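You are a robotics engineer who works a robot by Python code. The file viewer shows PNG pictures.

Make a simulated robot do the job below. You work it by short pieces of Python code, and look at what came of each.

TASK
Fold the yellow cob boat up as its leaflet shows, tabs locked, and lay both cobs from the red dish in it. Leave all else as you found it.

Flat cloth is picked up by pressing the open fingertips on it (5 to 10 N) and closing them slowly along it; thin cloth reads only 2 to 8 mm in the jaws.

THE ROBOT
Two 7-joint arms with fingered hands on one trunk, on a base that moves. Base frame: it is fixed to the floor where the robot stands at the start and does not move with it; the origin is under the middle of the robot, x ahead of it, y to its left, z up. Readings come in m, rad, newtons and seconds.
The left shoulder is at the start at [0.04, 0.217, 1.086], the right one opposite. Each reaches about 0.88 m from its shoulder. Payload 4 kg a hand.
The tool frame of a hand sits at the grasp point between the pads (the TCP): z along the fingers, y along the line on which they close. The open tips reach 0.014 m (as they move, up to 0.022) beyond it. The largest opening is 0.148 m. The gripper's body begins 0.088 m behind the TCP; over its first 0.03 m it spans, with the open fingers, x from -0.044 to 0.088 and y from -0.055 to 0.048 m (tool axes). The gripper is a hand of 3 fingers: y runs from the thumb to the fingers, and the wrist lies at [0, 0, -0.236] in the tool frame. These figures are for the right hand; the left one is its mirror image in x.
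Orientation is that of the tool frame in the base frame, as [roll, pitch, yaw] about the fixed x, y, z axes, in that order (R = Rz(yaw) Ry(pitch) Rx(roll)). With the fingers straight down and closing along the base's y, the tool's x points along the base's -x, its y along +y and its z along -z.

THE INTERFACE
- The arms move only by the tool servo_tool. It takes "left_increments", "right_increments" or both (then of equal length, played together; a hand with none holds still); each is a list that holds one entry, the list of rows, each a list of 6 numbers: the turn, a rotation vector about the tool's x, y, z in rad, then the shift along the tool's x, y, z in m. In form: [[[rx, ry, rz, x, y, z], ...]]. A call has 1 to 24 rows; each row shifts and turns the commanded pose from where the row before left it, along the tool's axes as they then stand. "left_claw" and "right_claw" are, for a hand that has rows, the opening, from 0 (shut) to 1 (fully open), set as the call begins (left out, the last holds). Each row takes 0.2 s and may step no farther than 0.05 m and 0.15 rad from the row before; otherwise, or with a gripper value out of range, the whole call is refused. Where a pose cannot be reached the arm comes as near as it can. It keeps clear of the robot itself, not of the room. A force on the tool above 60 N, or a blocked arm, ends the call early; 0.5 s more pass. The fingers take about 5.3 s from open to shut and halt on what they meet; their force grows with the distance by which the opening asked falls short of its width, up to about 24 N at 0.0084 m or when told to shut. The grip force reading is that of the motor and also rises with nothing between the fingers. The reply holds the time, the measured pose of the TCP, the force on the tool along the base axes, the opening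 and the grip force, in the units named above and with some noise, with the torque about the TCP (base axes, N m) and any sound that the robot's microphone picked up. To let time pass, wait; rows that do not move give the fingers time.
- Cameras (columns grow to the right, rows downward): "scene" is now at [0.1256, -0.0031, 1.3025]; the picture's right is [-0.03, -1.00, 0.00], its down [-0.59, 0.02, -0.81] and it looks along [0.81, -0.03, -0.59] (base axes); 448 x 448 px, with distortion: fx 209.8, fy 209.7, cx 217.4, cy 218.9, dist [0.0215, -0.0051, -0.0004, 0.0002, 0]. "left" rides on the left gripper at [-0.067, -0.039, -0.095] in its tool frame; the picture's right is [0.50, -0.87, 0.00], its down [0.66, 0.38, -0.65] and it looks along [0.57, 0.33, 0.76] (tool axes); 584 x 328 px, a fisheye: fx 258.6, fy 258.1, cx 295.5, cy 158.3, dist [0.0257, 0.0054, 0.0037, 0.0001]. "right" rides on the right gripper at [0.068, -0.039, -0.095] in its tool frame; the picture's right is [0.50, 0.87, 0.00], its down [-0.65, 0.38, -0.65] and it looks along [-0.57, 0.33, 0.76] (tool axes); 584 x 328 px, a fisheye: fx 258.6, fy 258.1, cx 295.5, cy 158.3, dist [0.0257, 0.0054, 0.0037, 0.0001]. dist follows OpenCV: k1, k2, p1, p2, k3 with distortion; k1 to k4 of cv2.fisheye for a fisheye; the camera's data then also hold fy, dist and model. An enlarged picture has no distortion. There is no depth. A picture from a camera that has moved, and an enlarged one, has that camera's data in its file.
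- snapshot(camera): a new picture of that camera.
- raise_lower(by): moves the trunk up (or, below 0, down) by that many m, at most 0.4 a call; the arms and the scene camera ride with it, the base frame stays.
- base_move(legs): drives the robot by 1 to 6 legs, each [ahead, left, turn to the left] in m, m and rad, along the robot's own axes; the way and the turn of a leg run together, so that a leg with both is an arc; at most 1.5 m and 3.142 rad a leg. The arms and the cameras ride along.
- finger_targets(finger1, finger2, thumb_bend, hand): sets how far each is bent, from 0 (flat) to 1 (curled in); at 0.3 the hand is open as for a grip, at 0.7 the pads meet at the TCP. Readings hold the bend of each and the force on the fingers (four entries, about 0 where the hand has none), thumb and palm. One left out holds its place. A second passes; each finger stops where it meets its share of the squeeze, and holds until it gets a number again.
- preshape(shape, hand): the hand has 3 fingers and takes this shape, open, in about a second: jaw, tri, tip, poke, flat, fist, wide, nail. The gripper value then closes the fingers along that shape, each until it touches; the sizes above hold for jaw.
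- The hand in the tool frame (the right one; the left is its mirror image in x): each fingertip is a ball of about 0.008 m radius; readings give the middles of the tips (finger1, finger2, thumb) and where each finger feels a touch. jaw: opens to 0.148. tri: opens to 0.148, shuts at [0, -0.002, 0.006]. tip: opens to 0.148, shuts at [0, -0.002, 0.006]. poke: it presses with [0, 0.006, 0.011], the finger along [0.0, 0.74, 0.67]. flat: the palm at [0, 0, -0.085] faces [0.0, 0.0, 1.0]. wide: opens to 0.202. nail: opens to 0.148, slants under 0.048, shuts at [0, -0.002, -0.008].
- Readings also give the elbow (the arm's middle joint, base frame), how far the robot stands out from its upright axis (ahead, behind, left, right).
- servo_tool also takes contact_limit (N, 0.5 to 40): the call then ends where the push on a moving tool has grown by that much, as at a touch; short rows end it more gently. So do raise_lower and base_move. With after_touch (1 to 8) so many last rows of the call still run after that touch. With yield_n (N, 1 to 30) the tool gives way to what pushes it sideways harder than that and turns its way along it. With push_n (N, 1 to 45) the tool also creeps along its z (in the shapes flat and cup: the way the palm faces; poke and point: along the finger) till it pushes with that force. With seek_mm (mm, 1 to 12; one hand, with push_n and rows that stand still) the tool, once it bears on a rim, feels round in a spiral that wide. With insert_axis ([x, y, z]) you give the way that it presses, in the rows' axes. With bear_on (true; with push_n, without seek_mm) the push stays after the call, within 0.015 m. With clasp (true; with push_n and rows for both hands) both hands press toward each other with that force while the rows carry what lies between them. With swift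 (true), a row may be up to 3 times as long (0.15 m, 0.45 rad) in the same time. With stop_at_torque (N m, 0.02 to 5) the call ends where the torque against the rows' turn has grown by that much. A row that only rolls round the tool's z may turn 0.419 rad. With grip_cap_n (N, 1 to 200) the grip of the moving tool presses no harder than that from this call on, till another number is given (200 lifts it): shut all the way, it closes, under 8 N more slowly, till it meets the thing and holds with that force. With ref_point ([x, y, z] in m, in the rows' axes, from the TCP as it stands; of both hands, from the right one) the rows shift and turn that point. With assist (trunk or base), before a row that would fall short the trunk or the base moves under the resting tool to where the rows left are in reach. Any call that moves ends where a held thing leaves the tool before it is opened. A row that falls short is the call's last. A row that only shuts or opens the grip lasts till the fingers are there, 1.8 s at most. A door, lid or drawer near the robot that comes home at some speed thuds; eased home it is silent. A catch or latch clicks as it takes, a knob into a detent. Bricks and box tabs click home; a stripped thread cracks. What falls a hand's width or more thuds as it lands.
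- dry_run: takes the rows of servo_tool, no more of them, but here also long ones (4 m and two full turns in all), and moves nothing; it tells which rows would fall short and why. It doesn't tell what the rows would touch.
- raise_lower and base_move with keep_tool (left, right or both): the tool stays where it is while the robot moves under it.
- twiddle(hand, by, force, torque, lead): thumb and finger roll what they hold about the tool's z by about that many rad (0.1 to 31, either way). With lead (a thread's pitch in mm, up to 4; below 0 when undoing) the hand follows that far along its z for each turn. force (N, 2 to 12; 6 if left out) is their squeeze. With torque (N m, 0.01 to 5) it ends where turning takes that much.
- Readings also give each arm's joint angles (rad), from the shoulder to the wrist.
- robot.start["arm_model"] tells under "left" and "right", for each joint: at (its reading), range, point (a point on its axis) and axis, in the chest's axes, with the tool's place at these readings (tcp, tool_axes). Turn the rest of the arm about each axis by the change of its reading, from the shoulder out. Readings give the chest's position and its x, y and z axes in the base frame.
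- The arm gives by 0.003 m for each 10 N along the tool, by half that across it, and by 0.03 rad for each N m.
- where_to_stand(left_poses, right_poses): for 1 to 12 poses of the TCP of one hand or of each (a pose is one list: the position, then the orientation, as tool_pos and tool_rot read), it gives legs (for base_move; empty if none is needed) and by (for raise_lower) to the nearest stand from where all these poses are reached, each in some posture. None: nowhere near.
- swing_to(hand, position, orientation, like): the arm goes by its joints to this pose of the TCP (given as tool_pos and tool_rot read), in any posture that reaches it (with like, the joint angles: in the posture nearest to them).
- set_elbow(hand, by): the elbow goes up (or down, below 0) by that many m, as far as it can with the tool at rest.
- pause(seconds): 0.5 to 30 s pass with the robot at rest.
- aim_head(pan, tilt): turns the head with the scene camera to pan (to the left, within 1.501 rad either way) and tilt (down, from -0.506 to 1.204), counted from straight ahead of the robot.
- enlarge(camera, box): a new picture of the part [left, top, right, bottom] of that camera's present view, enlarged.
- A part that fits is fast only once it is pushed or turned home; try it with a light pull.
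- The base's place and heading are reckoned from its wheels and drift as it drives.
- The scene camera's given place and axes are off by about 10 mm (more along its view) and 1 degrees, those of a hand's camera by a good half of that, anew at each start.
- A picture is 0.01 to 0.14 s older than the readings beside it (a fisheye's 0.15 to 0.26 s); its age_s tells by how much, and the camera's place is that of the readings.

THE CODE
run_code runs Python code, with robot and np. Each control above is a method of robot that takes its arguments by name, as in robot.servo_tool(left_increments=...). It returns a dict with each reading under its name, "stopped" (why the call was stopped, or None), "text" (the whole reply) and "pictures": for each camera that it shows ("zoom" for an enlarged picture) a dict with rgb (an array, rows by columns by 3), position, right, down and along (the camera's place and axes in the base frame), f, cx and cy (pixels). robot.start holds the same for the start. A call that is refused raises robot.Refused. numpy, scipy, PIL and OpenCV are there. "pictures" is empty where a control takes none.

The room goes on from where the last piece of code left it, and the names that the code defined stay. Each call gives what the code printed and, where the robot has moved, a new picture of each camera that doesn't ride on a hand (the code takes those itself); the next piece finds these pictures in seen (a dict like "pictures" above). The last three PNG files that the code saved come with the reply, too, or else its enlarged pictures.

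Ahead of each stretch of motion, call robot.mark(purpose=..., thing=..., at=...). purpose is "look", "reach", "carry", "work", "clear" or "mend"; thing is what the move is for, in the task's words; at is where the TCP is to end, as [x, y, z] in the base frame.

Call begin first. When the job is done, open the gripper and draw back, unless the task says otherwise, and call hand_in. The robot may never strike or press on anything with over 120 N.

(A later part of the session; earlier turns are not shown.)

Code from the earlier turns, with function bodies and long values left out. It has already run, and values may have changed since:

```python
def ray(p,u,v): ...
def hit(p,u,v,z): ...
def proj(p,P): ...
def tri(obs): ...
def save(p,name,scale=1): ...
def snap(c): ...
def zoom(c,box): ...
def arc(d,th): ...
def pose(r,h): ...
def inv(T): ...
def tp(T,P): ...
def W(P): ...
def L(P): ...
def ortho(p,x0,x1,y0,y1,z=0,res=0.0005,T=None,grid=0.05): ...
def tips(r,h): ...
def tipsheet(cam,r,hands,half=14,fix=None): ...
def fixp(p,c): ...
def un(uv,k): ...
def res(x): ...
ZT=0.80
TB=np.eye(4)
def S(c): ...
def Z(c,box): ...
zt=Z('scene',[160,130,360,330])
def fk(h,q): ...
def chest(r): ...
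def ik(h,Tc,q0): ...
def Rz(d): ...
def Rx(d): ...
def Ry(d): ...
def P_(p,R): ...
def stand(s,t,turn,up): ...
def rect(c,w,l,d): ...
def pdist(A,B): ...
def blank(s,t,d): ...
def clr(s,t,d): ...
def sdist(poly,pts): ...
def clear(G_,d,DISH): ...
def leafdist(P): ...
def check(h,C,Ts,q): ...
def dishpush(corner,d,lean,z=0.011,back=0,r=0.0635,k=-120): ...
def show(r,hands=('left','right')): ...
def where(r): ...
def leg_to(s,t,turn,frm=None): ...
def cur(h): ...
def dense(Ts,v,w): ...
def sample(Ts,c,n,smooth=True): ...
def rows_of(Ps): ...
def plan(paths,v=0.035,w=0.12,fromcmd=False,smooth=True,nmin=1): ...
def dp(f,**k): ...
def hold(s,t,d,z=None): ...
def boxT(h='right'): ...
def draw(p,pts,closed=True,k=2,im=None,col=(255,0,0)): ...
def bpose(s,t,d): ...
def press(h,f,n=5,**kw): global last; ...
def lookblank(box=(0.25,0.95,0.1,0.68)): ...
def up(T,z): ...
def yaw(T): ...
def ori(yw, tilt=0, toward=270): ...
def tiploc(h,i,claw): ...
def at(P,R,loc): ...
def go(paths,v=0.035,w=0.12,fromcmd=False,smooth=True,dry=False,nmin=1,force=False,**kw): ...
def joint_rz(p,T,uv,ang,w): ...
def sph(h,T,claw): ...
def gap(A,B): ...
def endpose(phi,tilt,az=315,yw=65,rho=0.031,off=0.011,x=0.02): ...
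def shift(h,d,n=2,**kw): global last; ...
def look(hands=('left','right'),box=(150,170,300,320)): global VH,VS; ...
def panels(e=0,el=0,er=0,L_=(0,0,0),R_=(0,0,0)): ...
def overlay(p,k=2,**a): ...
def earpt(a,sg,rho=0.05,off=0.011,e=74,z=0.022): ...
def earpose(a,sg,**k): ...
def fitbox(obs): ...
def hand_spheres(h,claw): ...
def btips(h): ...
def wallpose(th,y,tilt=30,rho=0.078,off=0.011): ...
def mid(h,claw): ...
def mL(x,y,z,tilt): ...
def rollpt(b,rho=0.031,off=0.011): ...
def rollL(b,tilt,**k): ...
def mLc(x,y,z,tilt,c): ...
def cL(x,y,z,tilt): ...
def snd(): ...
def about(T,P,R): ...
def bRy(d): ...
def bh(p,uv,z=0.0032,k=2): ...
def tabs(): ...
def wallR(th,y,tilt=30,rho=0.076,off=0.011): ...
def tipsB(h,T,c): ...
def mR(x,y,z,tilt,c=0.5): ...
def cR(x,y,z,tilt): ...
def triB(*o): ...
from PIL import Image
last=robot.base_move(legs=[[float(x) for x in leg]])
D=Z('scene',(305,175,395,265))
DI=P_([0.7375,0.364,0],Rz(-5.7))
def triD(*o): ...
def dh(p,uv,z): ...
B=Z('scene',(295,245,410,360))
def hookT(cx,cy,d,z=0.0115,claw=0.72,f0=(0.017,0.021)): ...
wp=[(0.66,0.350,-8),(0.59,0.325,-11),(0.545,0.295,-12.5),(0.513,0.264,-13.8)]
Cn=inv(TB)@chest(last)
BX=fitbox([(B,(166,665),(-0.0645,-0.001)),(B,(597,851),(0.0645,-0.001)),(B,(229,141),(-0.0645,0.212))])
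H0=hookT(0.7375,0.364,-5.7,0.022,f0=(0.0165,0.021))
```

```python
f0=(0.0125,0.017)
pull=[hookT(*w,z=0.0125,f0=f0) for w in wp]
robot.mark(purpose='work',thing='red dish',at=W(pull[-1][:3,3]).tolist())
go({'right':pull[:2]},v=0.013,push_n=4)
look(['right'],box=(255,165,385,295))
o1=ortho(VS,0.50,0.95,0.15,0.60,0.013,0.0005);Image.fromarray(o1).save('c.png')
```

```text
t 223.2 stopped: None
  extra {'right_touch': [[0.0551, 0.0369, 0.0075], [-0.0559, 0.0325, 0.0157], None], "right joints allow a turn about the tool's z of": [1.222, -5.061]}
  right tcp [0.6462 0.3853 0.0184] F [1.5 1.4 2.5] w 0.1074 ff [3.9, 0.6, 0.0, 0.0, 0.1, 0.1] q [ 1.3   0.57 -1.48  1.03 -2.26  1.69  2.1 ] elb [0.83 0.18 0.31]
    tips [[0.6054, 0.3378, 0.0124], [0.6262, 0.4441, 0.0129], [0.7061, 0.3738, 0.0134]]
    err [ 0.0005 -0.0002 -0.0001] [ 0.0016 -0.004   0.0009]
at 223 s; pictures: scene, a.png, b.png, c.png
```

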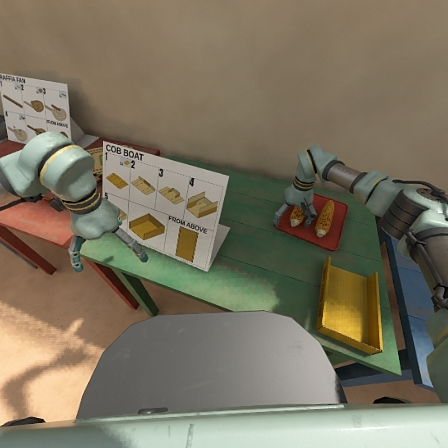

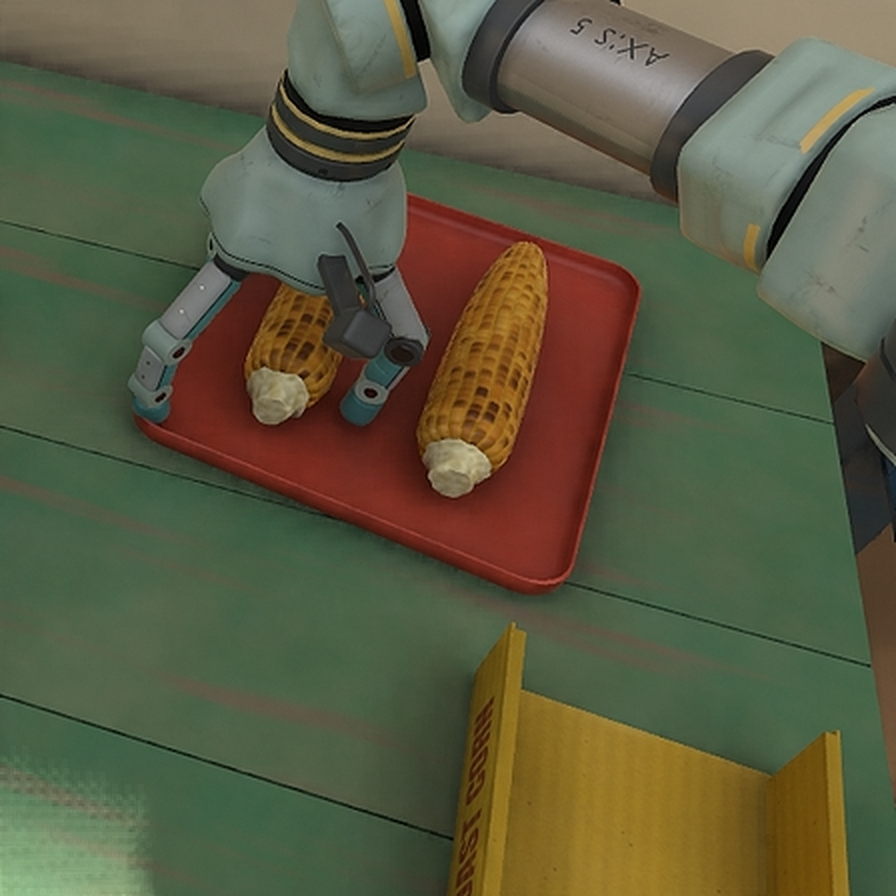

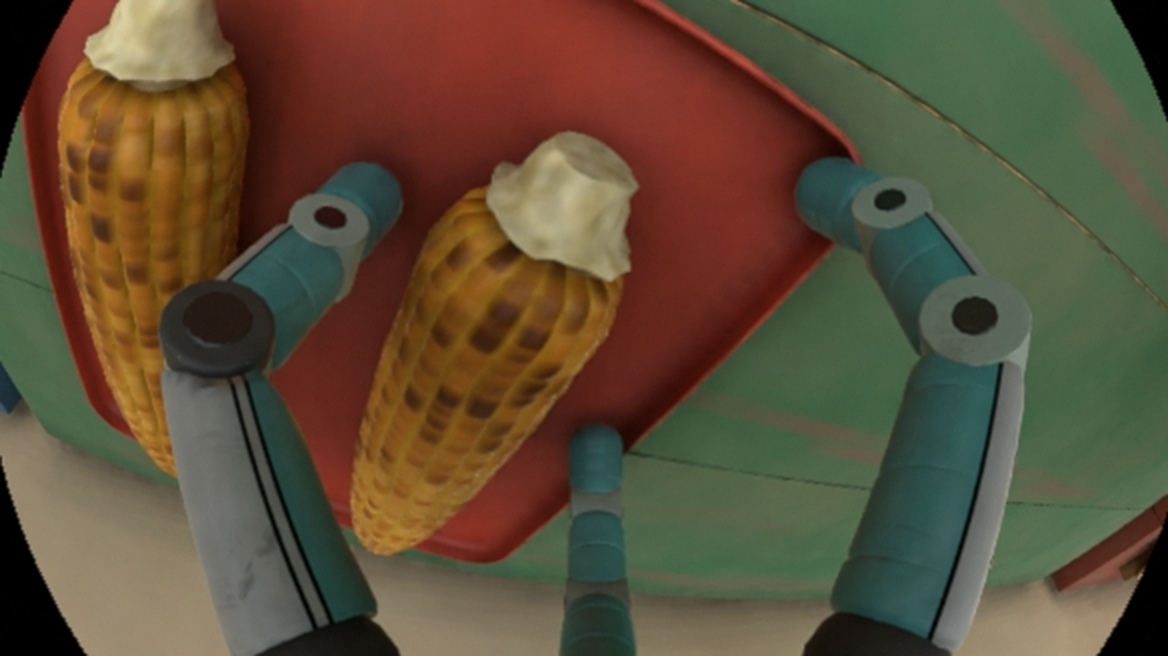

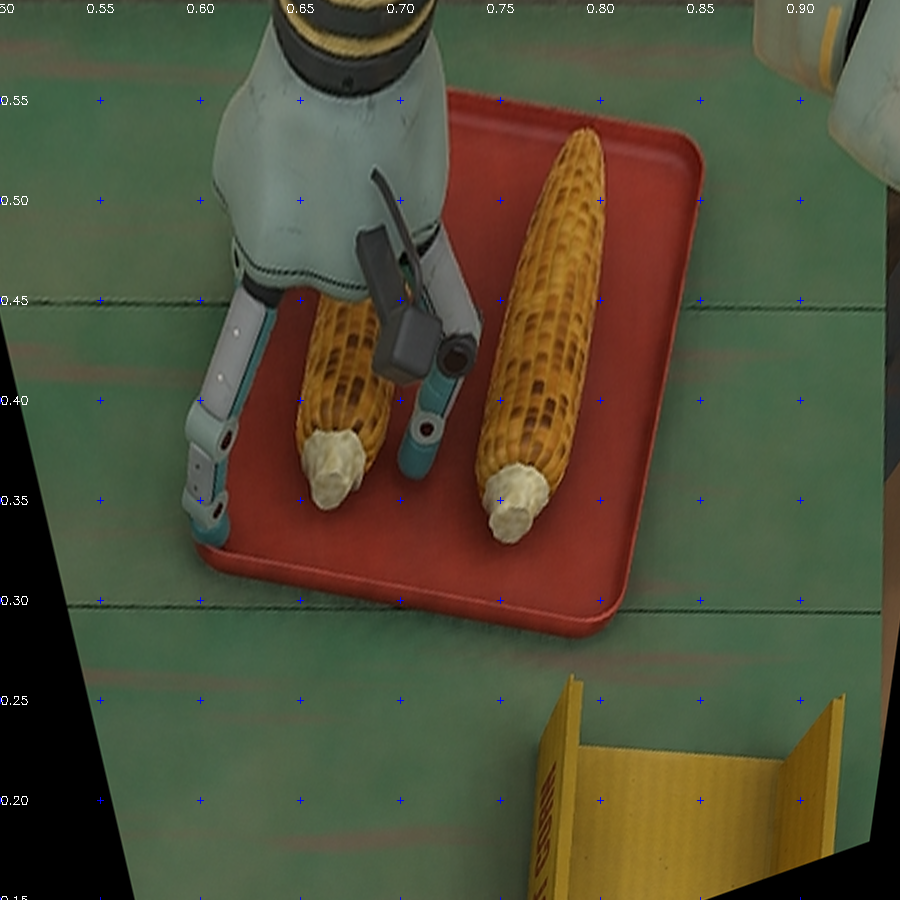

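```python
pull2=[hookT(0.545,0.295,-13,z=0.0125,f0=f0),hookT(0.511,0.264,-15,z=0.0125,f0=f0)]
go({'right':pull2},v=0.013,push_n=4)
look(['right'],box=(225,165,355,295))
o1=ortho(VS,0.40,0.85,0.15,0.55,0.013,0.0007);o2=ortho(zt,0.40,0.85,0.15,0.55,0.013,0.0007);Image.fromarray(np.hstack([o1,o2])).save('c.png')
```

```text
t 225.4 stopped: None
  extra {'right_touch': [[0.057, 0.0314, 0.0095], [-0.0568, 0.0307, 0.0151], None], "right joints allow a turn about the tool's z of": [0.873, -5.585]}
  right tcp [0.5707 0.3196 0.0179] F [1.5 1.4 3.4] w 0.1055 ff [5.0, 1.5, 0.0, 0.1, 0.0, 0.1] q [ 1.28  0.51 -1.47  1.28 -2.34  1.74  2.44] elb [0.81 0.18 0.3 ]
    tips [[0.5275, 0.2776, 0.0123], [0.5545, 0.3788, 0.0122], [0.6297, 0.3041, 0.0126]]
    err [-0.0001 -0.0009 -0.0006] [-0.0026  0.002  -0.0039]
at 225 s; pictures: scene, a.png, b.png, c.png
```

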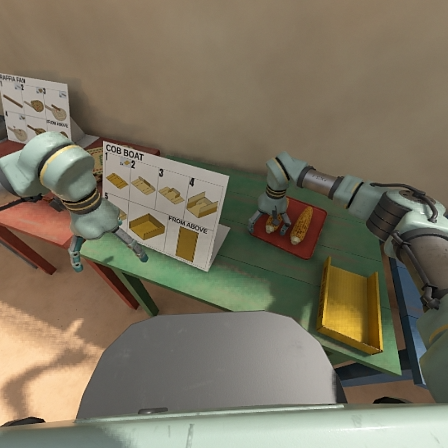

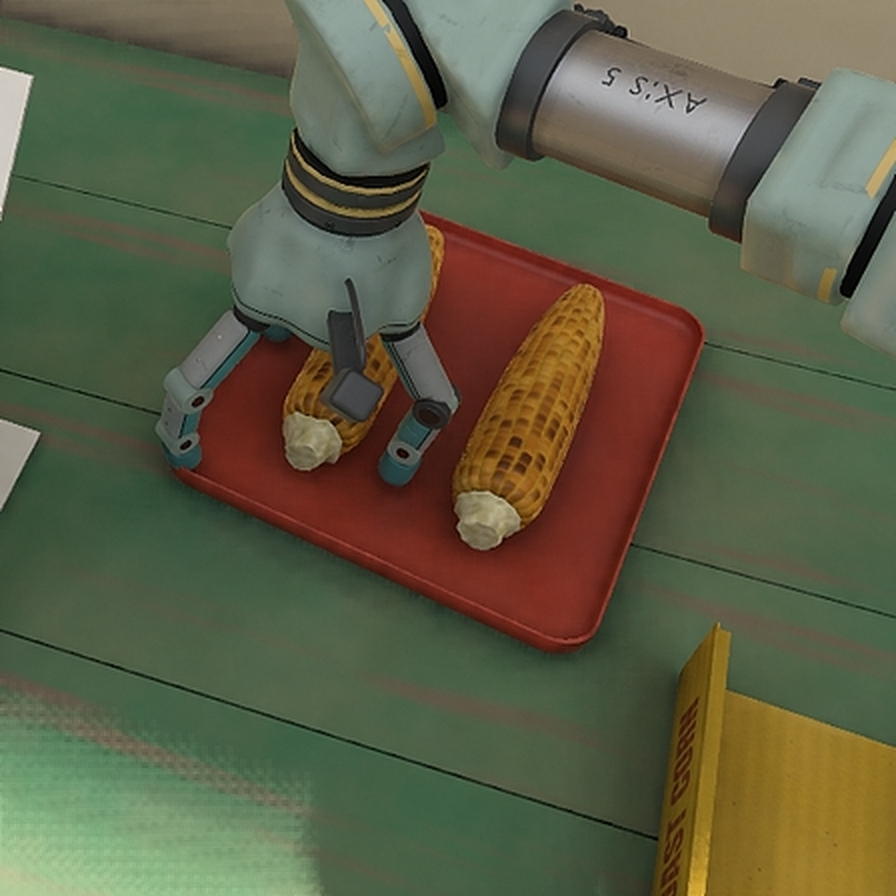

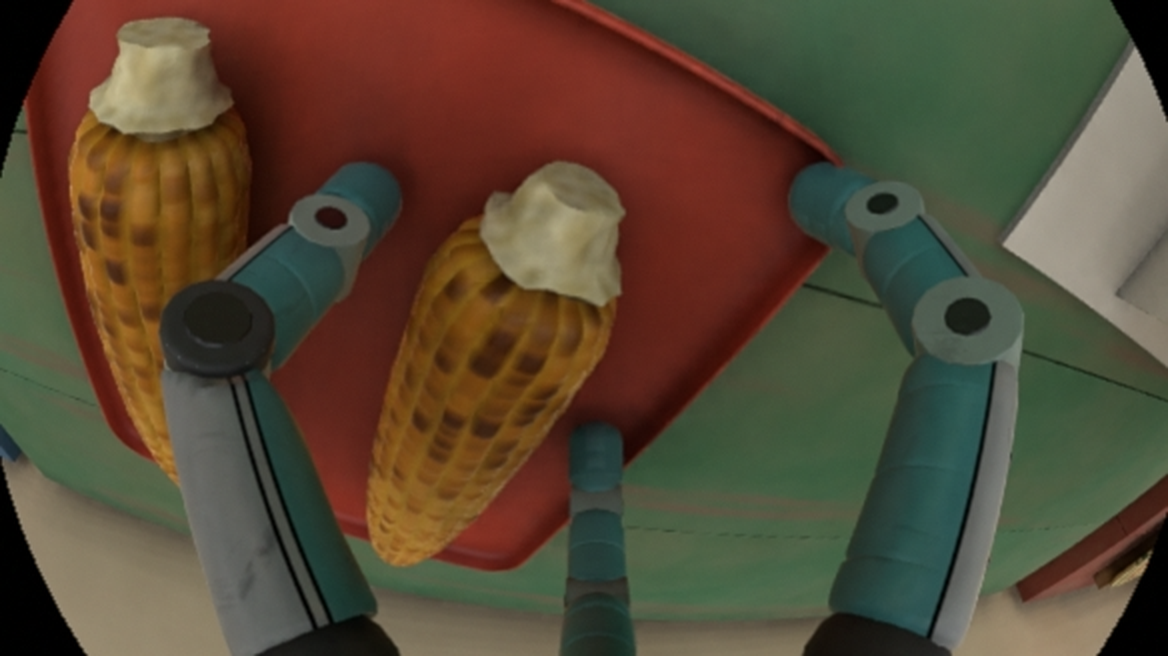

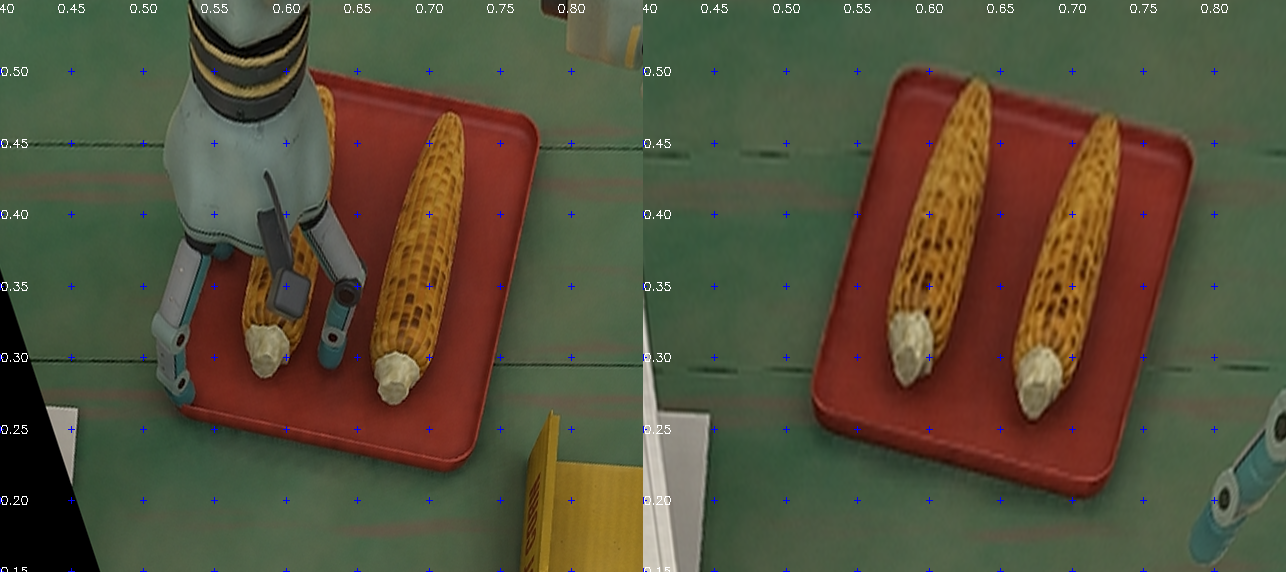

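```python
def triT(*o):
    X,e=tri([(p,*un(uv,2)) for p,uv in o]);print(L(X).round(4),np.round(e,1).tolist());return L(X)
Hh=VH['right']
s1_=triT((VS,(307,452)),(Hh,(574,187)));t1_=triT((VS,(430,231)),(Hh,(398,562)))
s2_=triT((VS,(482,533)),(Hh,(165,33)));t2_=L(hit(VS,*un((588,289),2),ZT+0.025));print(t2_)
def cobT(s,t):
    d=t-s;a=np.degrees(np.arctan2(d[1],d[0]))-90;print('len',np.linalg.norm(d),'ang',a);return P_([s[0],s[1],0.027],Rz(a))
K1=cobT(s1_,t1_);K2=cobT(s2_,t2_)
for uv in [(453,478),(535,508),(478,400),(568,430),(515,340),(596,360)]: print(uv,tp(inv(K2),L(hit(VS,*un(uv,2),ZT+0.027))).round(4))
for uv in [(283,410),(360,440),(303,365),(392,375)]: print(uv,tp(inv(K1),L(hit(VS,*un(uv,2),ZT+0.027))).round(4))
# clearance study in the box frame
cl=0.44;r=0.008+0.074*cl;yg=0.088
def graspin(dz=0): return at([0,yg,dz],ori(0),np.array([0,-r/4,0.006]))
def clear(K,claw,other=None,dz=0):
    s=sph('right',K@graspin(dz),claw)[:36].copy();s[[11,23,35],3]=0.008;s[[10,22,34],3]=0.009
    o=[]
    for sg in (-1,1):
        dx=np.maximum(np.abs(s[:,0]-sg*0.061)-0.0035,0);dzz=np.maximum(s[:,2]-0.045,0);o.append((np.hypot(dx,dzz)-s[:,3]).min())
    o.append((s[:,2]-0.001-s[:,3]).min())
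    if other is not None: o.append((np.hypot(s[:,0]-other,s[:,2]-0.025)-0.024-s[:,3]).min())
    return np.round(o,4)
for x,z,tl in [(-0.012,0.025,0),(-0.016,0.025,15),(-0.02,0.025,25),(-0.03,0.032,30),(-0.031,0.036,25)]:
    K=P_([x,0.008,z],Ry(tl));print('first',x,z,tl,clear(K,cl),clear(K,cl+0.06))
for x,z,tl in [(0.03,0.05,0),(0.03,0.045,-15),(0.032,0.042,-20),(0.032,0.04,-25)]:
    K=P_([x,0.008,z],Ry(tl));print('second',x,z,tl,clear(K,cl,-0.033),clear(K,cl+0.06,-0.033))
```

```text
[0.5861 0.2759 0.0393] [[0.5, 0.3], [1.3, 1.0]]
[0.6211 0.463  0.0328] [[-1.3, -0.5], [-1.7, -0.5]]
[0.6731 0.2651 0.0261] [[-1.1, 1.1], [-2.7, 2.9]]
[0.7119 0.4543 0.025 ]
len 0.1904048042880889 ang -10.618190959681996
len 0.19313258904327146 ang -11.60731271496617
(453, 478) [-0.0219  0.0258  0.    ]
(535, 508) [0.018  0.0289 0.    ]
(478, 400) [-0.027   0.0812  0.    ]
(568, 430) [0.0182 0.0856 0.    ]
(515, 340) [-0.0232  0.1323  0.    ]
(596, 360) [0.0177 0.1406 0.    ]
(283, 410) [-0.0224  0.0298  0.    ]
(360, 440) [0.0183 0.0311 0.    ]
(303, 365) [-0.0247  0.0639  0.    ]
(392, 375) [0.018  0.0809 0.    ]
first -0.012 0.025 0 [-0.0012  0.0158  0.016 ] [-0.0027  0.0131  0.016 ]
first -0.016 0.025 15 [0.0005 0.0085 0.0081] [-0.001   0.0067  0.007 ]
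first -0.02 0.025 25 [0.0002 0.0029 0.0031] [-0.0012  0.0013  0.0013]
first -0.03 0.032 30 [-0.0055  0.0111  0.0078] [-0.0047  0.0095  0.0056]
first -0.031 0.036 25 [-0.0041  0.0175  0.0141] [-0.0032  0.0161  0.0123]
second 0.03 0.05 0 [ 0.0448 -0.003   0.041   0.0091] [ 0.0433 -0.003   0.041   0.0073]
second 0.03 0.045 -15 [ 0.0371 -0.0001  0.0281 -0.    ] [ 0.0357  0.001   0.0276 -0.0017]
second 0.032 0.042 -20 [ 0.0345 -0.0006  0.0226 -0.0024] [ 0.0336  0.0009  0.0218 -0.0037]
second 0.032 0.04 -25 [ 0.0295 -0.0001  0.0181 -0.0053] [ 0.0289  0.0017  0.0172 -0.0069]
at 225 s; pictures: none, as the robot has not moved
```

```python
s1_=L(hit(VS,*un((307,452),2),ZT+0.025));t1_=L(hit(VS,*un((430,231),2),ZT+0.025));print(s1_,t1_,L(hit(Hh,*un((574,187),2),ZT+0.025)),L(hit(Hh,*un((398,562),2),ZT+0.025)))
K1=cobT(s1_,t1_)
for uv in [(283,410),(360,440),(303,365),(392,375)]: print(uv,tp(inv(K1),L(hit(VS,*un(uv,2),ZT+0.027))).round(4))
yg=0.092
G1=K1@P_([-0.0015,0,0],np.eye(3))@graspin(0.003);print(G1[:3,3])
c=cur('right')
robot.mark(purpose='reach',thing='first cob in the red dish',at=W(G1[:3,3]).tolist())
go({'right':[P_(c[:3,3]+[0.005,0.006,0.011],c[:3,:3]),G1]},v=0.014,claw={'right':0.56})
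print(tp(inv(K1),L(tips(last,'right'))).round(4))
look(['right'],box=(235,170,335,270))
```

```text
[0.5861 0.2882 0.025 ] [0.6234 0.4716 0.025 ] [0.5852 0.2826 0.025 ] [0.6221 0.4847 0.025 ]
len 0.187192798079457 ang -11.488317277616261
(283, 410) [-0.0205  0.0175  0.    ]
(360, 440) [0.0202 0.0194 0.    ]
(303, 365) [-0.0233  0.0515  0.    ]
(392, 375) [0.0191 0.0692 0.    ]
[0.5931 0.3807 0.036 ]
t 227.2 stopped: None
  extra {"right joints allow a turn about the tool's z of": [1.047, -5.236]}
  right tcp [0.5924 0.3803 0.0351] F [0.7 0.4 0.3] w 0.083 ff [0.0, 0.0, 0.0, 0.0, 0.1, 0.1] q [ 1.34  0.46 -1.48  0.98 -2.26  1.73  2.15] elb [0.79 0.18 0.31]
    tips [[0.5585, 0.3429, 0.029], [0.576, 0.4273, 0.0287], [0.641, 0.3706, 0.0288]]
    err [-0.0007 -0.0003 -0.0009] [-0.0026  0.001   0.0023]
[[-0.038   0.0481  0.002 ]
 [-0.0376  0.1343  0.0017]
 [ 0.0374  0.0917  0.0018]]
at 227 s; pictures: scene, a.png, b.png
```

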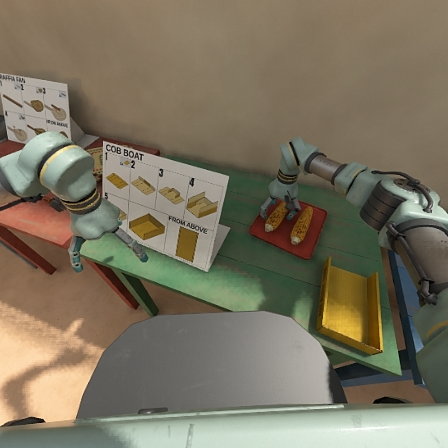

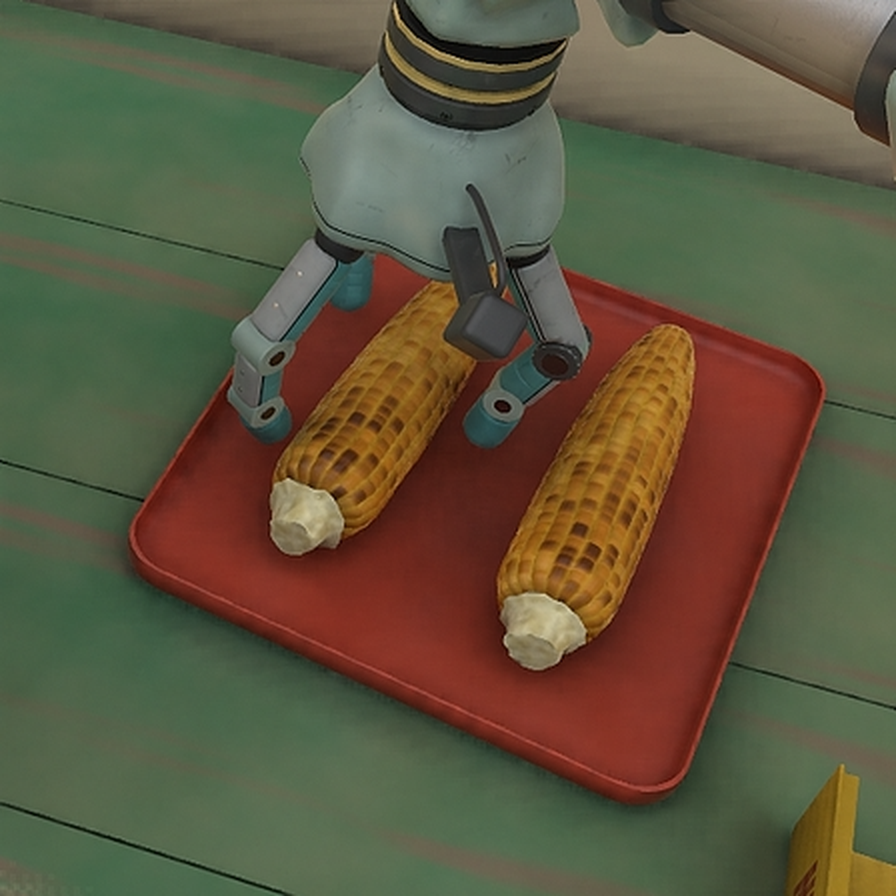

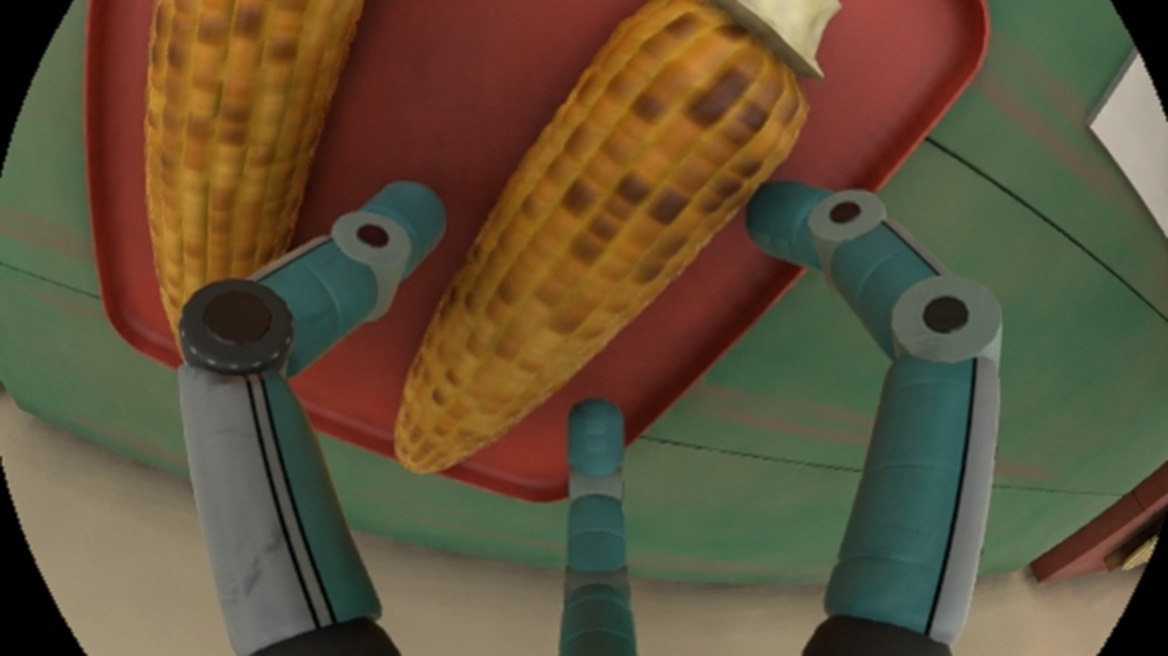

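```python
print('stem1',tp(inv(K1),L(hit(VS,*un((293,537),2),ZT+0.025))).round(4))
s2_=L(hit(VS,*un((530,651),2),ZT+0.025));t2_=L(hit(VS,*un((670,330),2),ZT+0.025));K2=cobT(s2_,t2_);print(s2_,t2_)
for uv in [(497,580),(612,617),(535,478),(655,515),(580,400),(685,425)]: print(uv,tp(inv(K2),L(hit(VS,*un(uv,2),ZT+0.027))).round(4))
last=robot.servo_tool(right_increments=[[[0]*6]],right_claw=0.0,grip_cap_n=14);show(last,['right']);print(last['right_finger_force'])
print(tp(inv(K1),L(tips(last,'right'))).round(4))
look(['right'],box=(235,170,335,270))
```

```text
stem1 [-0.0061 -0.0005 -0.002 ]
len 0.1923827435988186 ang -11.438687420242246
[0.6723 0.2656 0.025 ] [0.7105 0.4542 0.025 ]
(497, 580) [-0.0208  0.0236  0.    ]
(612, 617) [0.0214 0.0292 0.    ]
(535, 478) [-0.024   0.0803  0.    ]
(655, 515) [0.0219 0.0862 0.    ]
(580, 400) [-0.021   0.1307  0.    ]
(685, 425) [0.0196 0.1393 0.    ]
t 232.2 stopped: None
  extra {'left_mean force': [-0.1, 0.04, -0.01], 'right_mean force': [-0.45, 0.08, 0.21], 'right_touch': [[0.0001, 0.0047, 0.0035], None, [-0.002, -0.0449, 0.005]], "right joints allow a turn about the tool's z of": [1.047, -5.236]}
  right tcp [0.5919 0.3811 0.0349] F [ 0.  -0.9  0.2] w 0.0482 ff [13.1, 0.0, 0.1, 0.1, 12.7, 0.0] q [ 1.34  0.46 -1.48  0.98 -2.26  1.73  2.15] elb [0.79 0.18 0.32]
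    tips [[0.5831, 0.3837, 0.0309], [0.59, 0.393, 0.0341], [0.6406, 0.3714, 0.0285]]
13.6
[[-0.022   0.093   0.0039]
 [-0.0171  0.1035  0.0071]
 [ 0.0367  0.0924  0.0015]]
at 232 s; pictures: scene, a.png, b.png
```

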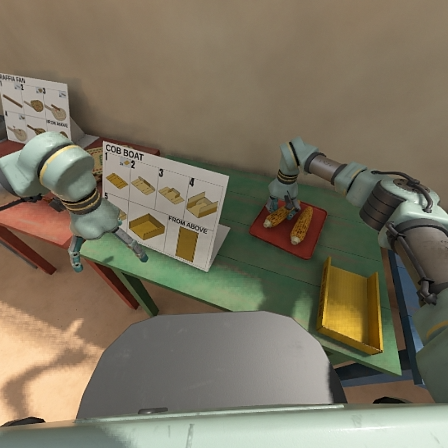

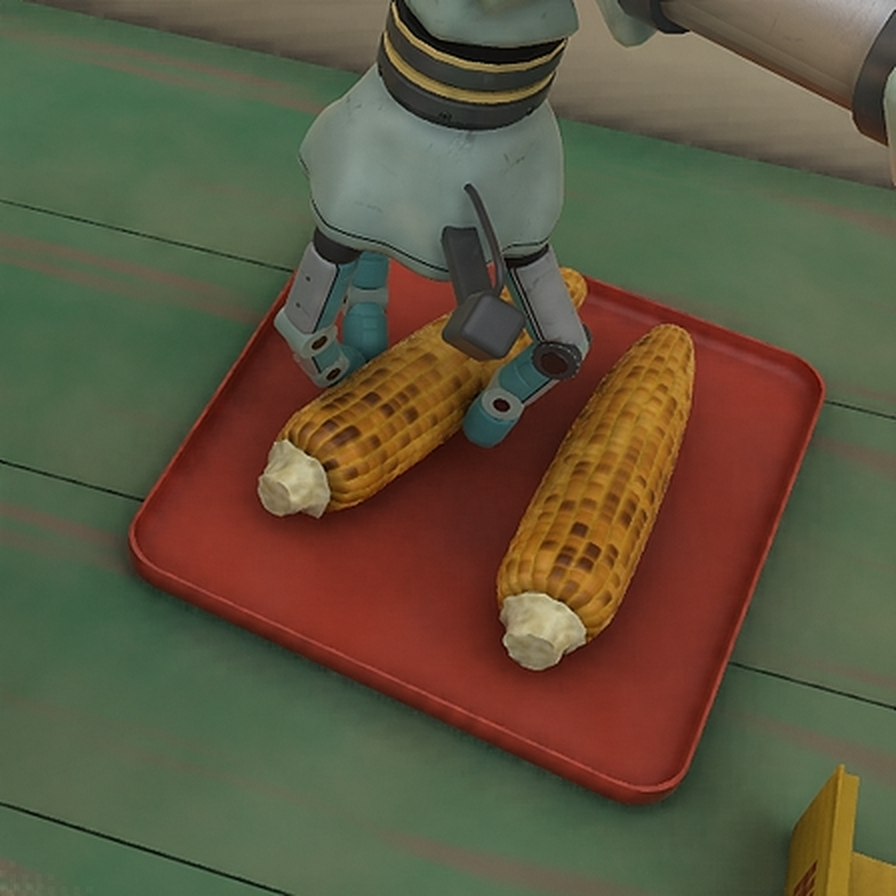

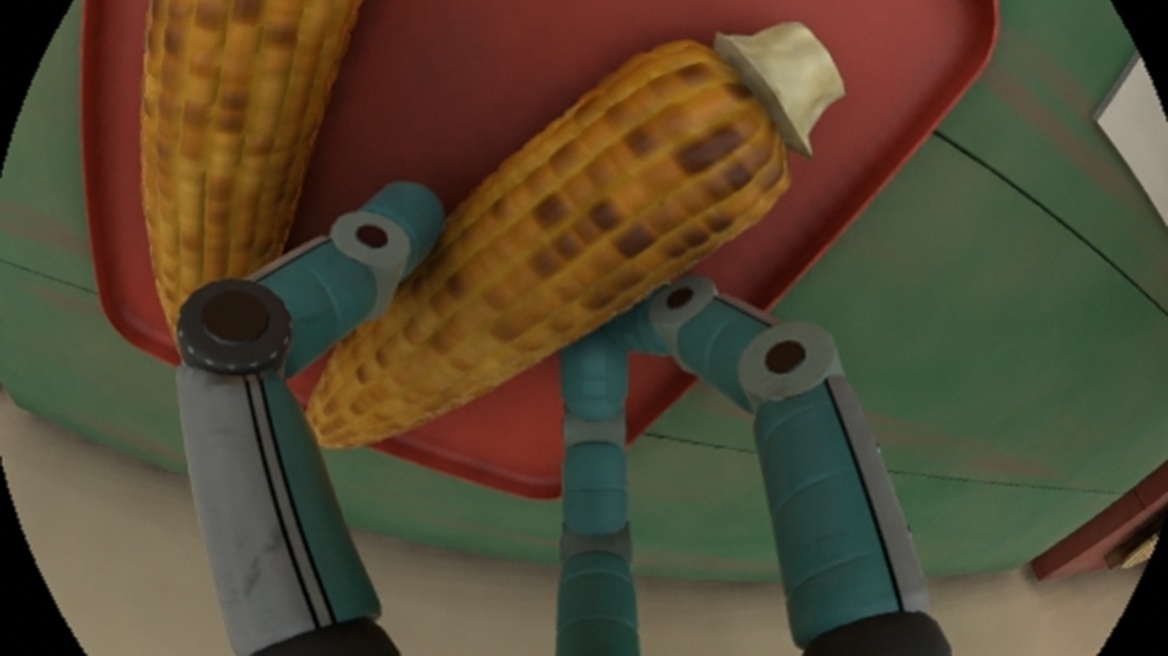

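```python
Hh=VH['right']
sa=L(hit(VS,*un((279,497),2),ZT+0.025));ta=L(hit(VS,*un((577,279),2),ZT+0.025));print(sa,ta,L(hit(Hh,*un((826,55),2),ZT+0.025)),L(hit(Hh,*un((314,434),2),ZT+0.025)))
triT((VS,(279,497)),(Hh,(826,55)));triT((VS,(577,279)),(Hh,(314,434)))
K1b=cobT(sa,ta);c=cur('right');GK=inv(K1b)@c;print(tp(inv(K1b),L(tips(last,'right'))).round(4));Hh0=Hh
robot.mark(purpose='carry',thing='first cob',at=W(tp(BX,np.array([[-0.035,0.10,0.045]]))[0]).tolist())
go({'right':[P_(c[:3,3]+[0,0,0.02],c[:3,:3]),P_(c[:3,3]+[0.003,-0.008,0.045],c[:3,:3])]},v=0.009)
print(tp(inv(cur('right')@inv(GK)),L(tips(last,'right'))).round(4))
look(['right'],box=(235,160,335,260))
```

```text
[0.5712 0.3069 0.025 ] [0.6703 0.4726 0.025 ] [0.5668 0.3043 0.025 ] [0.6727 0.4753 0.025 ]
[0.5703 0.3036 0.0298] [[-0.8, -1.2], [-1.6, -2.3]]
[0.6693 0.4649 0.0315] [[0.2, 0.2], [0.2, 0.3]]
len 0.19304948102126138 ang -30.877307777037295
[[-0.0293  0.072   0.0039]
 [-0.0281  0.0836  0.0071]
 [ 0.0264  0.0909  0.0015]]
t 233.9 stopped: None
  extra {'right_touch': [[0.0004, 0.005, 0.0035], None, [-0.002, -0.0456, 0.0046]], "right joints allow a turn about the tool's z of": [1.047, -5.236]}
  right tcp [0.5956 0.3711 0.0803] F [ 0.7 -0.2 -2.5] w 0.0482 ff [13.1, 0.1, 0.1, 0.0, 12.8, 0.0] q [ 1.42  0.51 -1.5   1.1  -2.26  1.82  2.17] elb [0.81 0.19 0.34]
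    tips [[0.5867, 0.3738, 0.0763], [0.5937, 0.3831, 0.0795], [0.6442, 0.3613, 0.0742]]
    err [ 0.0006 -0.002   0.0004] [0.0072 0.002  0.002 ]
[[-0.0293  0.072   0.0039]
 [-0.0281  0.0836  0.0071]
 [ 0.0264  0.0909  0.0015]]
at 234 s; pictures: scene, a.png, b.png
```

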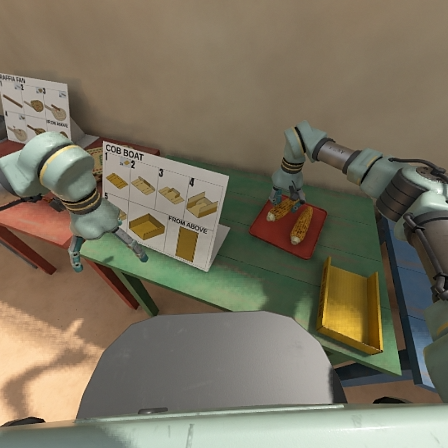

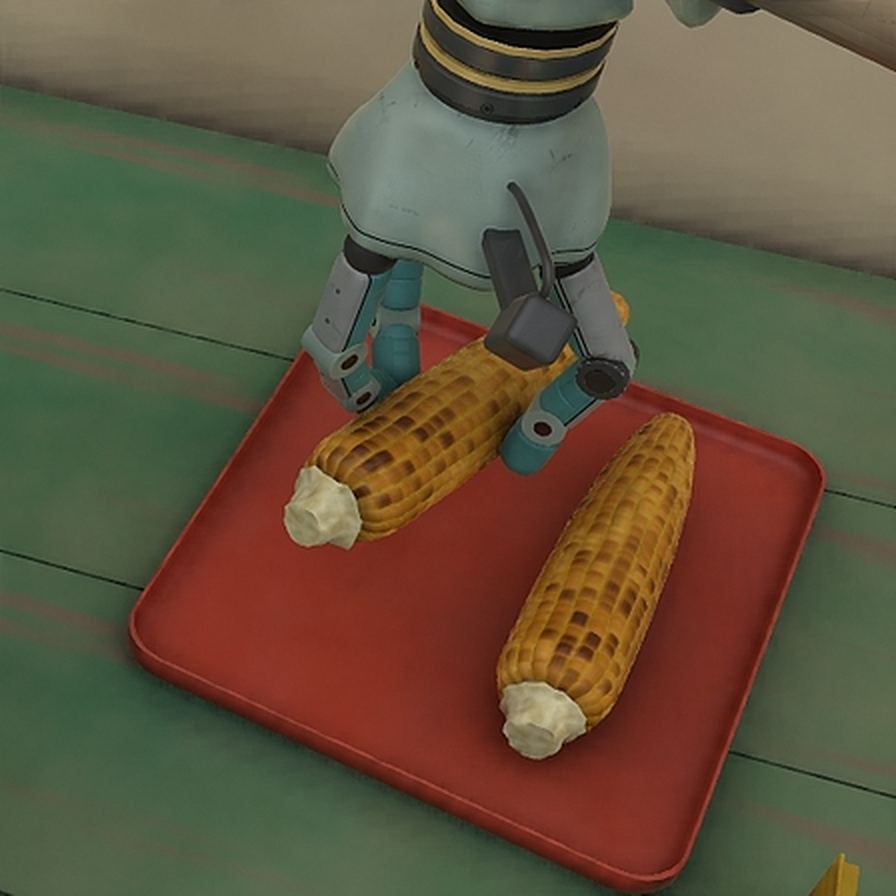

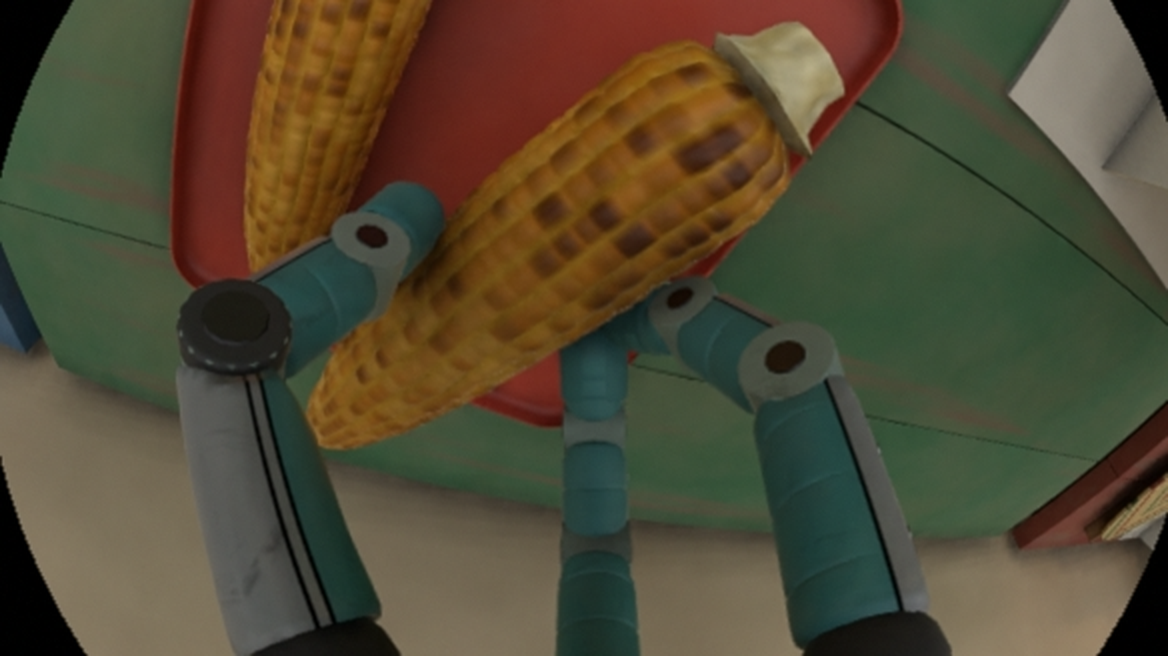

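```python
K1b=P_([0.5695,0.304,0.0285],Rz(-31.3));GK=inv(K1b)@c
def clear2(K,GK,claw,other=None):
    s=sph('right',K@GK,claw)[:36].copy();s[[11,23,35],3]=0.008;s[[10,22,34],3]=0.009;s[[9,21,33],3]=0.0095
    o=[]
    for sg in (-1,1):
        dx=np.maximum(np.abs(s[:,0]-sg*0.061)-0.0035,0);dzz=np.maximum(s[:,2]-0.0445,0);o.append((np.hypot(dx,dzz)-s[:,3]).min())
    o.append((s[:,2]-0.001-s[:,3]).min())
    if other is not None: o.append((np.hypot(s[:,0]-other,s[:,2]-0.025)-0.024-s[:,3]).min())
    return np.round(o,4)
print(tp(inv(cur('right')@inv(GK)),L(tips(last,'right'))).round(4))
for tl in (0,15,25,30,35,40):
  for x in (-0.015,-0.022,-0.029):
    for z in np.arange(0.025,0.06,0.001):
        K=P_([x,0.009,z],Ry(tl));a=clear2(K,GK,[0.03,0.0,0.55]);b=np.minimum(clear2(K,GK,0.62),clear2(K,GK,[0.3,0.3,0.62]))
        if min(a.min(),b.min())>0: print(tl,x,round(z,3),a,b);break
for tl in (25,35): check('right',Cn,[BX@P_([-0.029,0.009,0.04],Ry(tl))@GK],last['right_joint angles'])
```

```text
[[-0.0298  0.0752  0.0024]
 [-0.0287  0.0867  0.0056]
 [ 0.0257  0.0945 -0.    ]]
0 -0.015 0.053 [0.0088 0.0357 0.0442] [0.001  0.0326 0.0442]
0 -0.022 0.052 [0.0036 0.0414 0.0432] [0.0001 0.0383 0.0432]
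0 -0.029 0.053 [0.0011 0.0481 0.0442] [0.001  0.0451 0.0442]
15 -0.015 0.041 [0.0078 0.0242 0.0257] [0.0003 0.0212 0.0244]
15 -0.022 0.042 [0.0027 0.0311 0.0267] [0.0005 0.0281 0.0254]
15 -0.029 0.045 [0.0003 0.0387 0.0297] [0.0004 0.0357 0.0284]
25 -0.015 0.033 [0.0088 0.014  0.0136] [0.0001 0.012  0.0115]
25 -0.022 0.034 [0.0026 0.0208 0.0146] [0.0005 0.0187 0.0125]
25 -0.029 0.04 [0.0004 0.0297 0.0206] [0.0005 0.0276 0.0185]
30 -0.015 0.029 [0.0099 0.0073 0.0077] [0.0003 0.0058 0.0052]
30 -0.022 0.031 [0.0036 0.0144 0.0097] [0.0009 0.0128 0.0072]
30 -0.029 0.037 [0.0003 0.0235 0.0157] [0.0005 0.0219 0.0132]
35 -0.015 0.027 [0.0116 0.0028 0.0038] [0.0026 0.0009 0.001 ]
35 -0.022 0.027 [0.0047 0.0098 0.0038] [0.0001 0.0078 0.001 ]
35 -0.029 0.034 [0.0005 0.0182 0.0108] [0.0003 0.0164 0.008 ]
40 -0.015 0.035 [0.0156 0.0022 0.0101] [0.0132 0.0004 0.0069]
40 -0.022 0.029 [0.0072 0.0081 0.0041] [0.0052 0.0062 0.0009]
40 -0.029 0.031 [0.0011 0.0151 0.0061] [0.0005 0.0132 0.0029]
[0.783 0.11  0.056] err 0.0002 [ 1.2   1.55 -1.7   2.33 -2.02  0.94  2.19] reach 0.319 elb [ 1.12 -0.01  0.37] leaf: fore 0.465 up 0.561 hand 0.350
[0.786 0.11  0.058] err 0.0003 [ 1.23  1.63 -1.81  2.27 -1.71  0.68  1.95] reach 0.336 elb [ 1.13 -0.03  0.38] leaf: fore 0.500 up 0.561 hand 0.353
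at 234 s; pictures: none, as the robot has not moved
```

```python
def PL(x,z,tl,y=0.009,yaw=0): return BX@P_([x,y,z],Rz(yaw)@Ry(tl))@GK
Kc=cur('right')@inv(GK);print(Kc[:3,3])
way=[P_([0.585,0.255,0.10],Rz(-26)@Ry(3))@GK,P_([0.75,0.085,0.105],Rz(-8)@Ry(27))@GK,PL(-0.027,0.082,34),PL(-0.028,0.058,35)]
check('right',Cn,way,last['right_joint angles'])
go({'right':way},v=0.022,w=0.07,fromcmd=True)
print(btips('right').round(4));snd()
look(['right'],box=(290,235,420,365))
```

```text
[0.573  0.2941 0.074 ]
[0.601 0.334 0.107] err 0.0001 [ 1.43  0.63 -1.47  1.38 -2.26  1.82  2.24] reach 0.537 elb [0.85 0.18 0.35] leaf: fore 0.205 up 0.428 hand 0.183
[0.745 0.164 0.12 ] err 0.0002 [ 1.27  1.45 -1.47  2.27 -1.92  1.14  2.21] reach 0.337 elb [1.1  0.02 0.37] leaf: fore 0.432 up 0.561 hand 0.309
[0.788 0.11  0.1  ] err 0.0001 [ 1.19  1.68 -1.62  2.33 -1.69  0.83  1.94] reach 0.320 elb [ 1.13 -0.05  0.39] leaf: fore 0.505 up 0.561 hand 0.355
[0.787 0.11  0.076] err 0.0000 [ 1.15  1.66 -1.68  2.29 -1.69  0.73  1.93] reach 0.330 elb [ 1.13 -0.04  0.39] leaf: fore 0.504 up 0.561 hand 0.354
t 237.8 stopped: None
  extra {'right_touch': [[0.0, 0.005, 0.004], None, [-0.0023, -0.0448, 0.005]], "right joints allow a turn about the tool's z of": [1.047, -4.887]}
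  right tcp [0.7893 0.1099 0.0796] F [-0.3 -0.4 -1.8] w 0.0478 ff [13.6, 0.0, 0.0, 0.0, 13.8, 0.0] q [ 0.84  1.68 -1.38  2.3  -1.64  0.71  1.92] elb [ 1.13 -0.04  0.4 ]
    tips [[0.7796, 0.1082, 0.0814], [0.7831, 0.1196, 0.0834], [0.825, 0.1242, 0.0477]]
    err [ 0.0021 -0.0001  0.0034] [0.0033 0.0106 0.0024]
[[-0.0489  0.0842  0.0804]
 [-0.0462  0.0958  0.0824]
 [-0.0047  0.1034  0.0467]]
[]
at 238 s; pictures: scene, a.png, b.png
```

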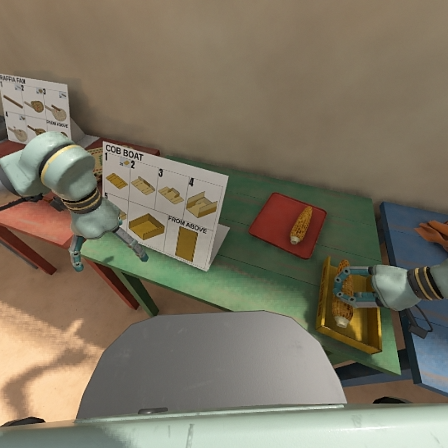

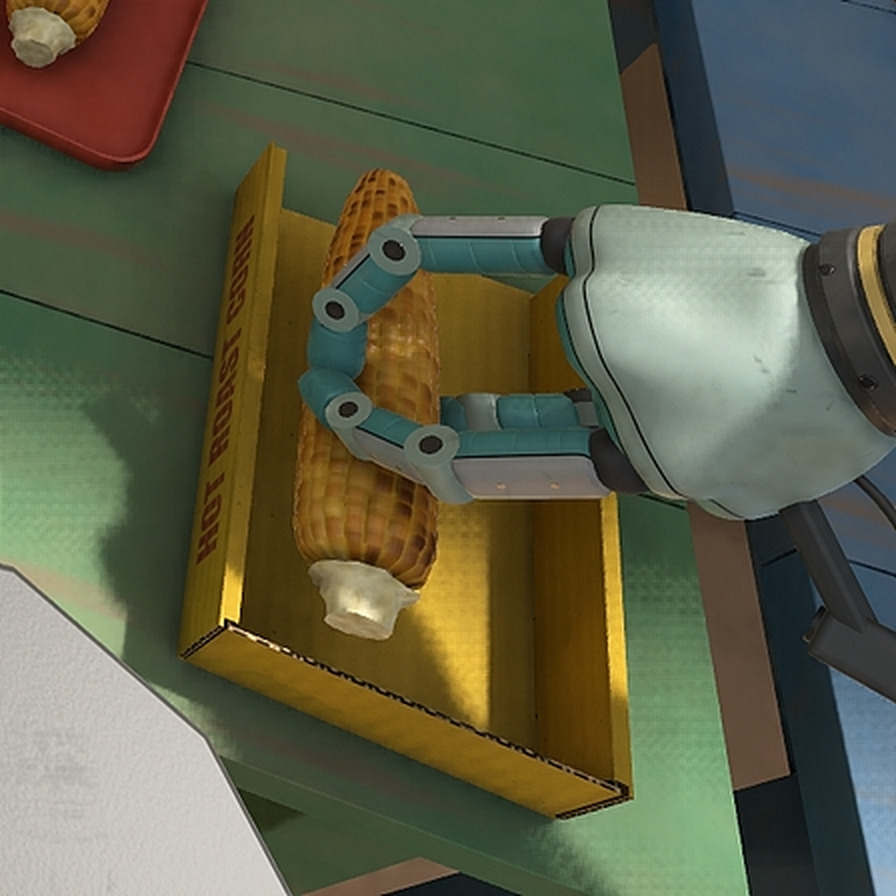

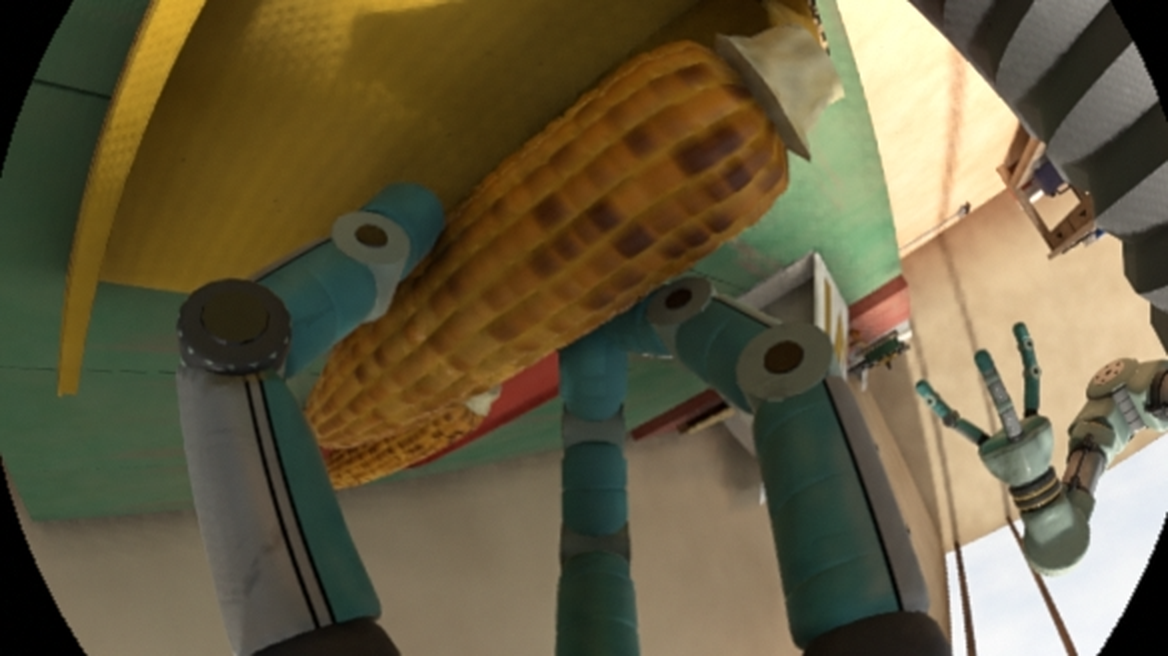

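```python
Hh=VH['right']
print('stem',triB((VS,(358,625)),(Hh,(826,55))),'tip',triB((VS,(381,178)),(Hh,(314,434))))
print('model',(inv(BX)@cur('right')@inv(GK)).round(3))
print('wall corners',triB((VS,(222,627)),(Hh,(829,55))),bh(VS,(222,627),0.0455).round(4),bh(VS,(273,144),0.0455).round(4),bh(Hh,(62,395),0.0455).round(4))
print('cam',tp(inv(BX),L(Hh['position'])).round(3))
```

```text
stem (array([-0.0276,  0.0089,  0.063 ]), [[0.5, 2.0], [-1.5, 2.4]]) tip (array([-0.0257,  0.2001,  0.0612]), [[1.6, -1.0], [1.1, -1.6]])
model [[ 0.823 -0.003  0.568 -0.026]
 [-0.002  1.     0.009  0.009]
 [-0.568 -0.009  0.823  0.062]
 [ 0.     0.     0.     1.   ]]
wall corners (array([-0.0631, -0.0013,  0.0418]), [[0.3, 1.7], [-0.9, 1.6]]) [-0.0643 -0.0013  0.0445] [-0.0642  0.2108  0.0445] [0.0625 0.2115 0.0445]
cam [0.068 0.033 0.121]
at 238 s; pictures: none, as the robot has not moved
```

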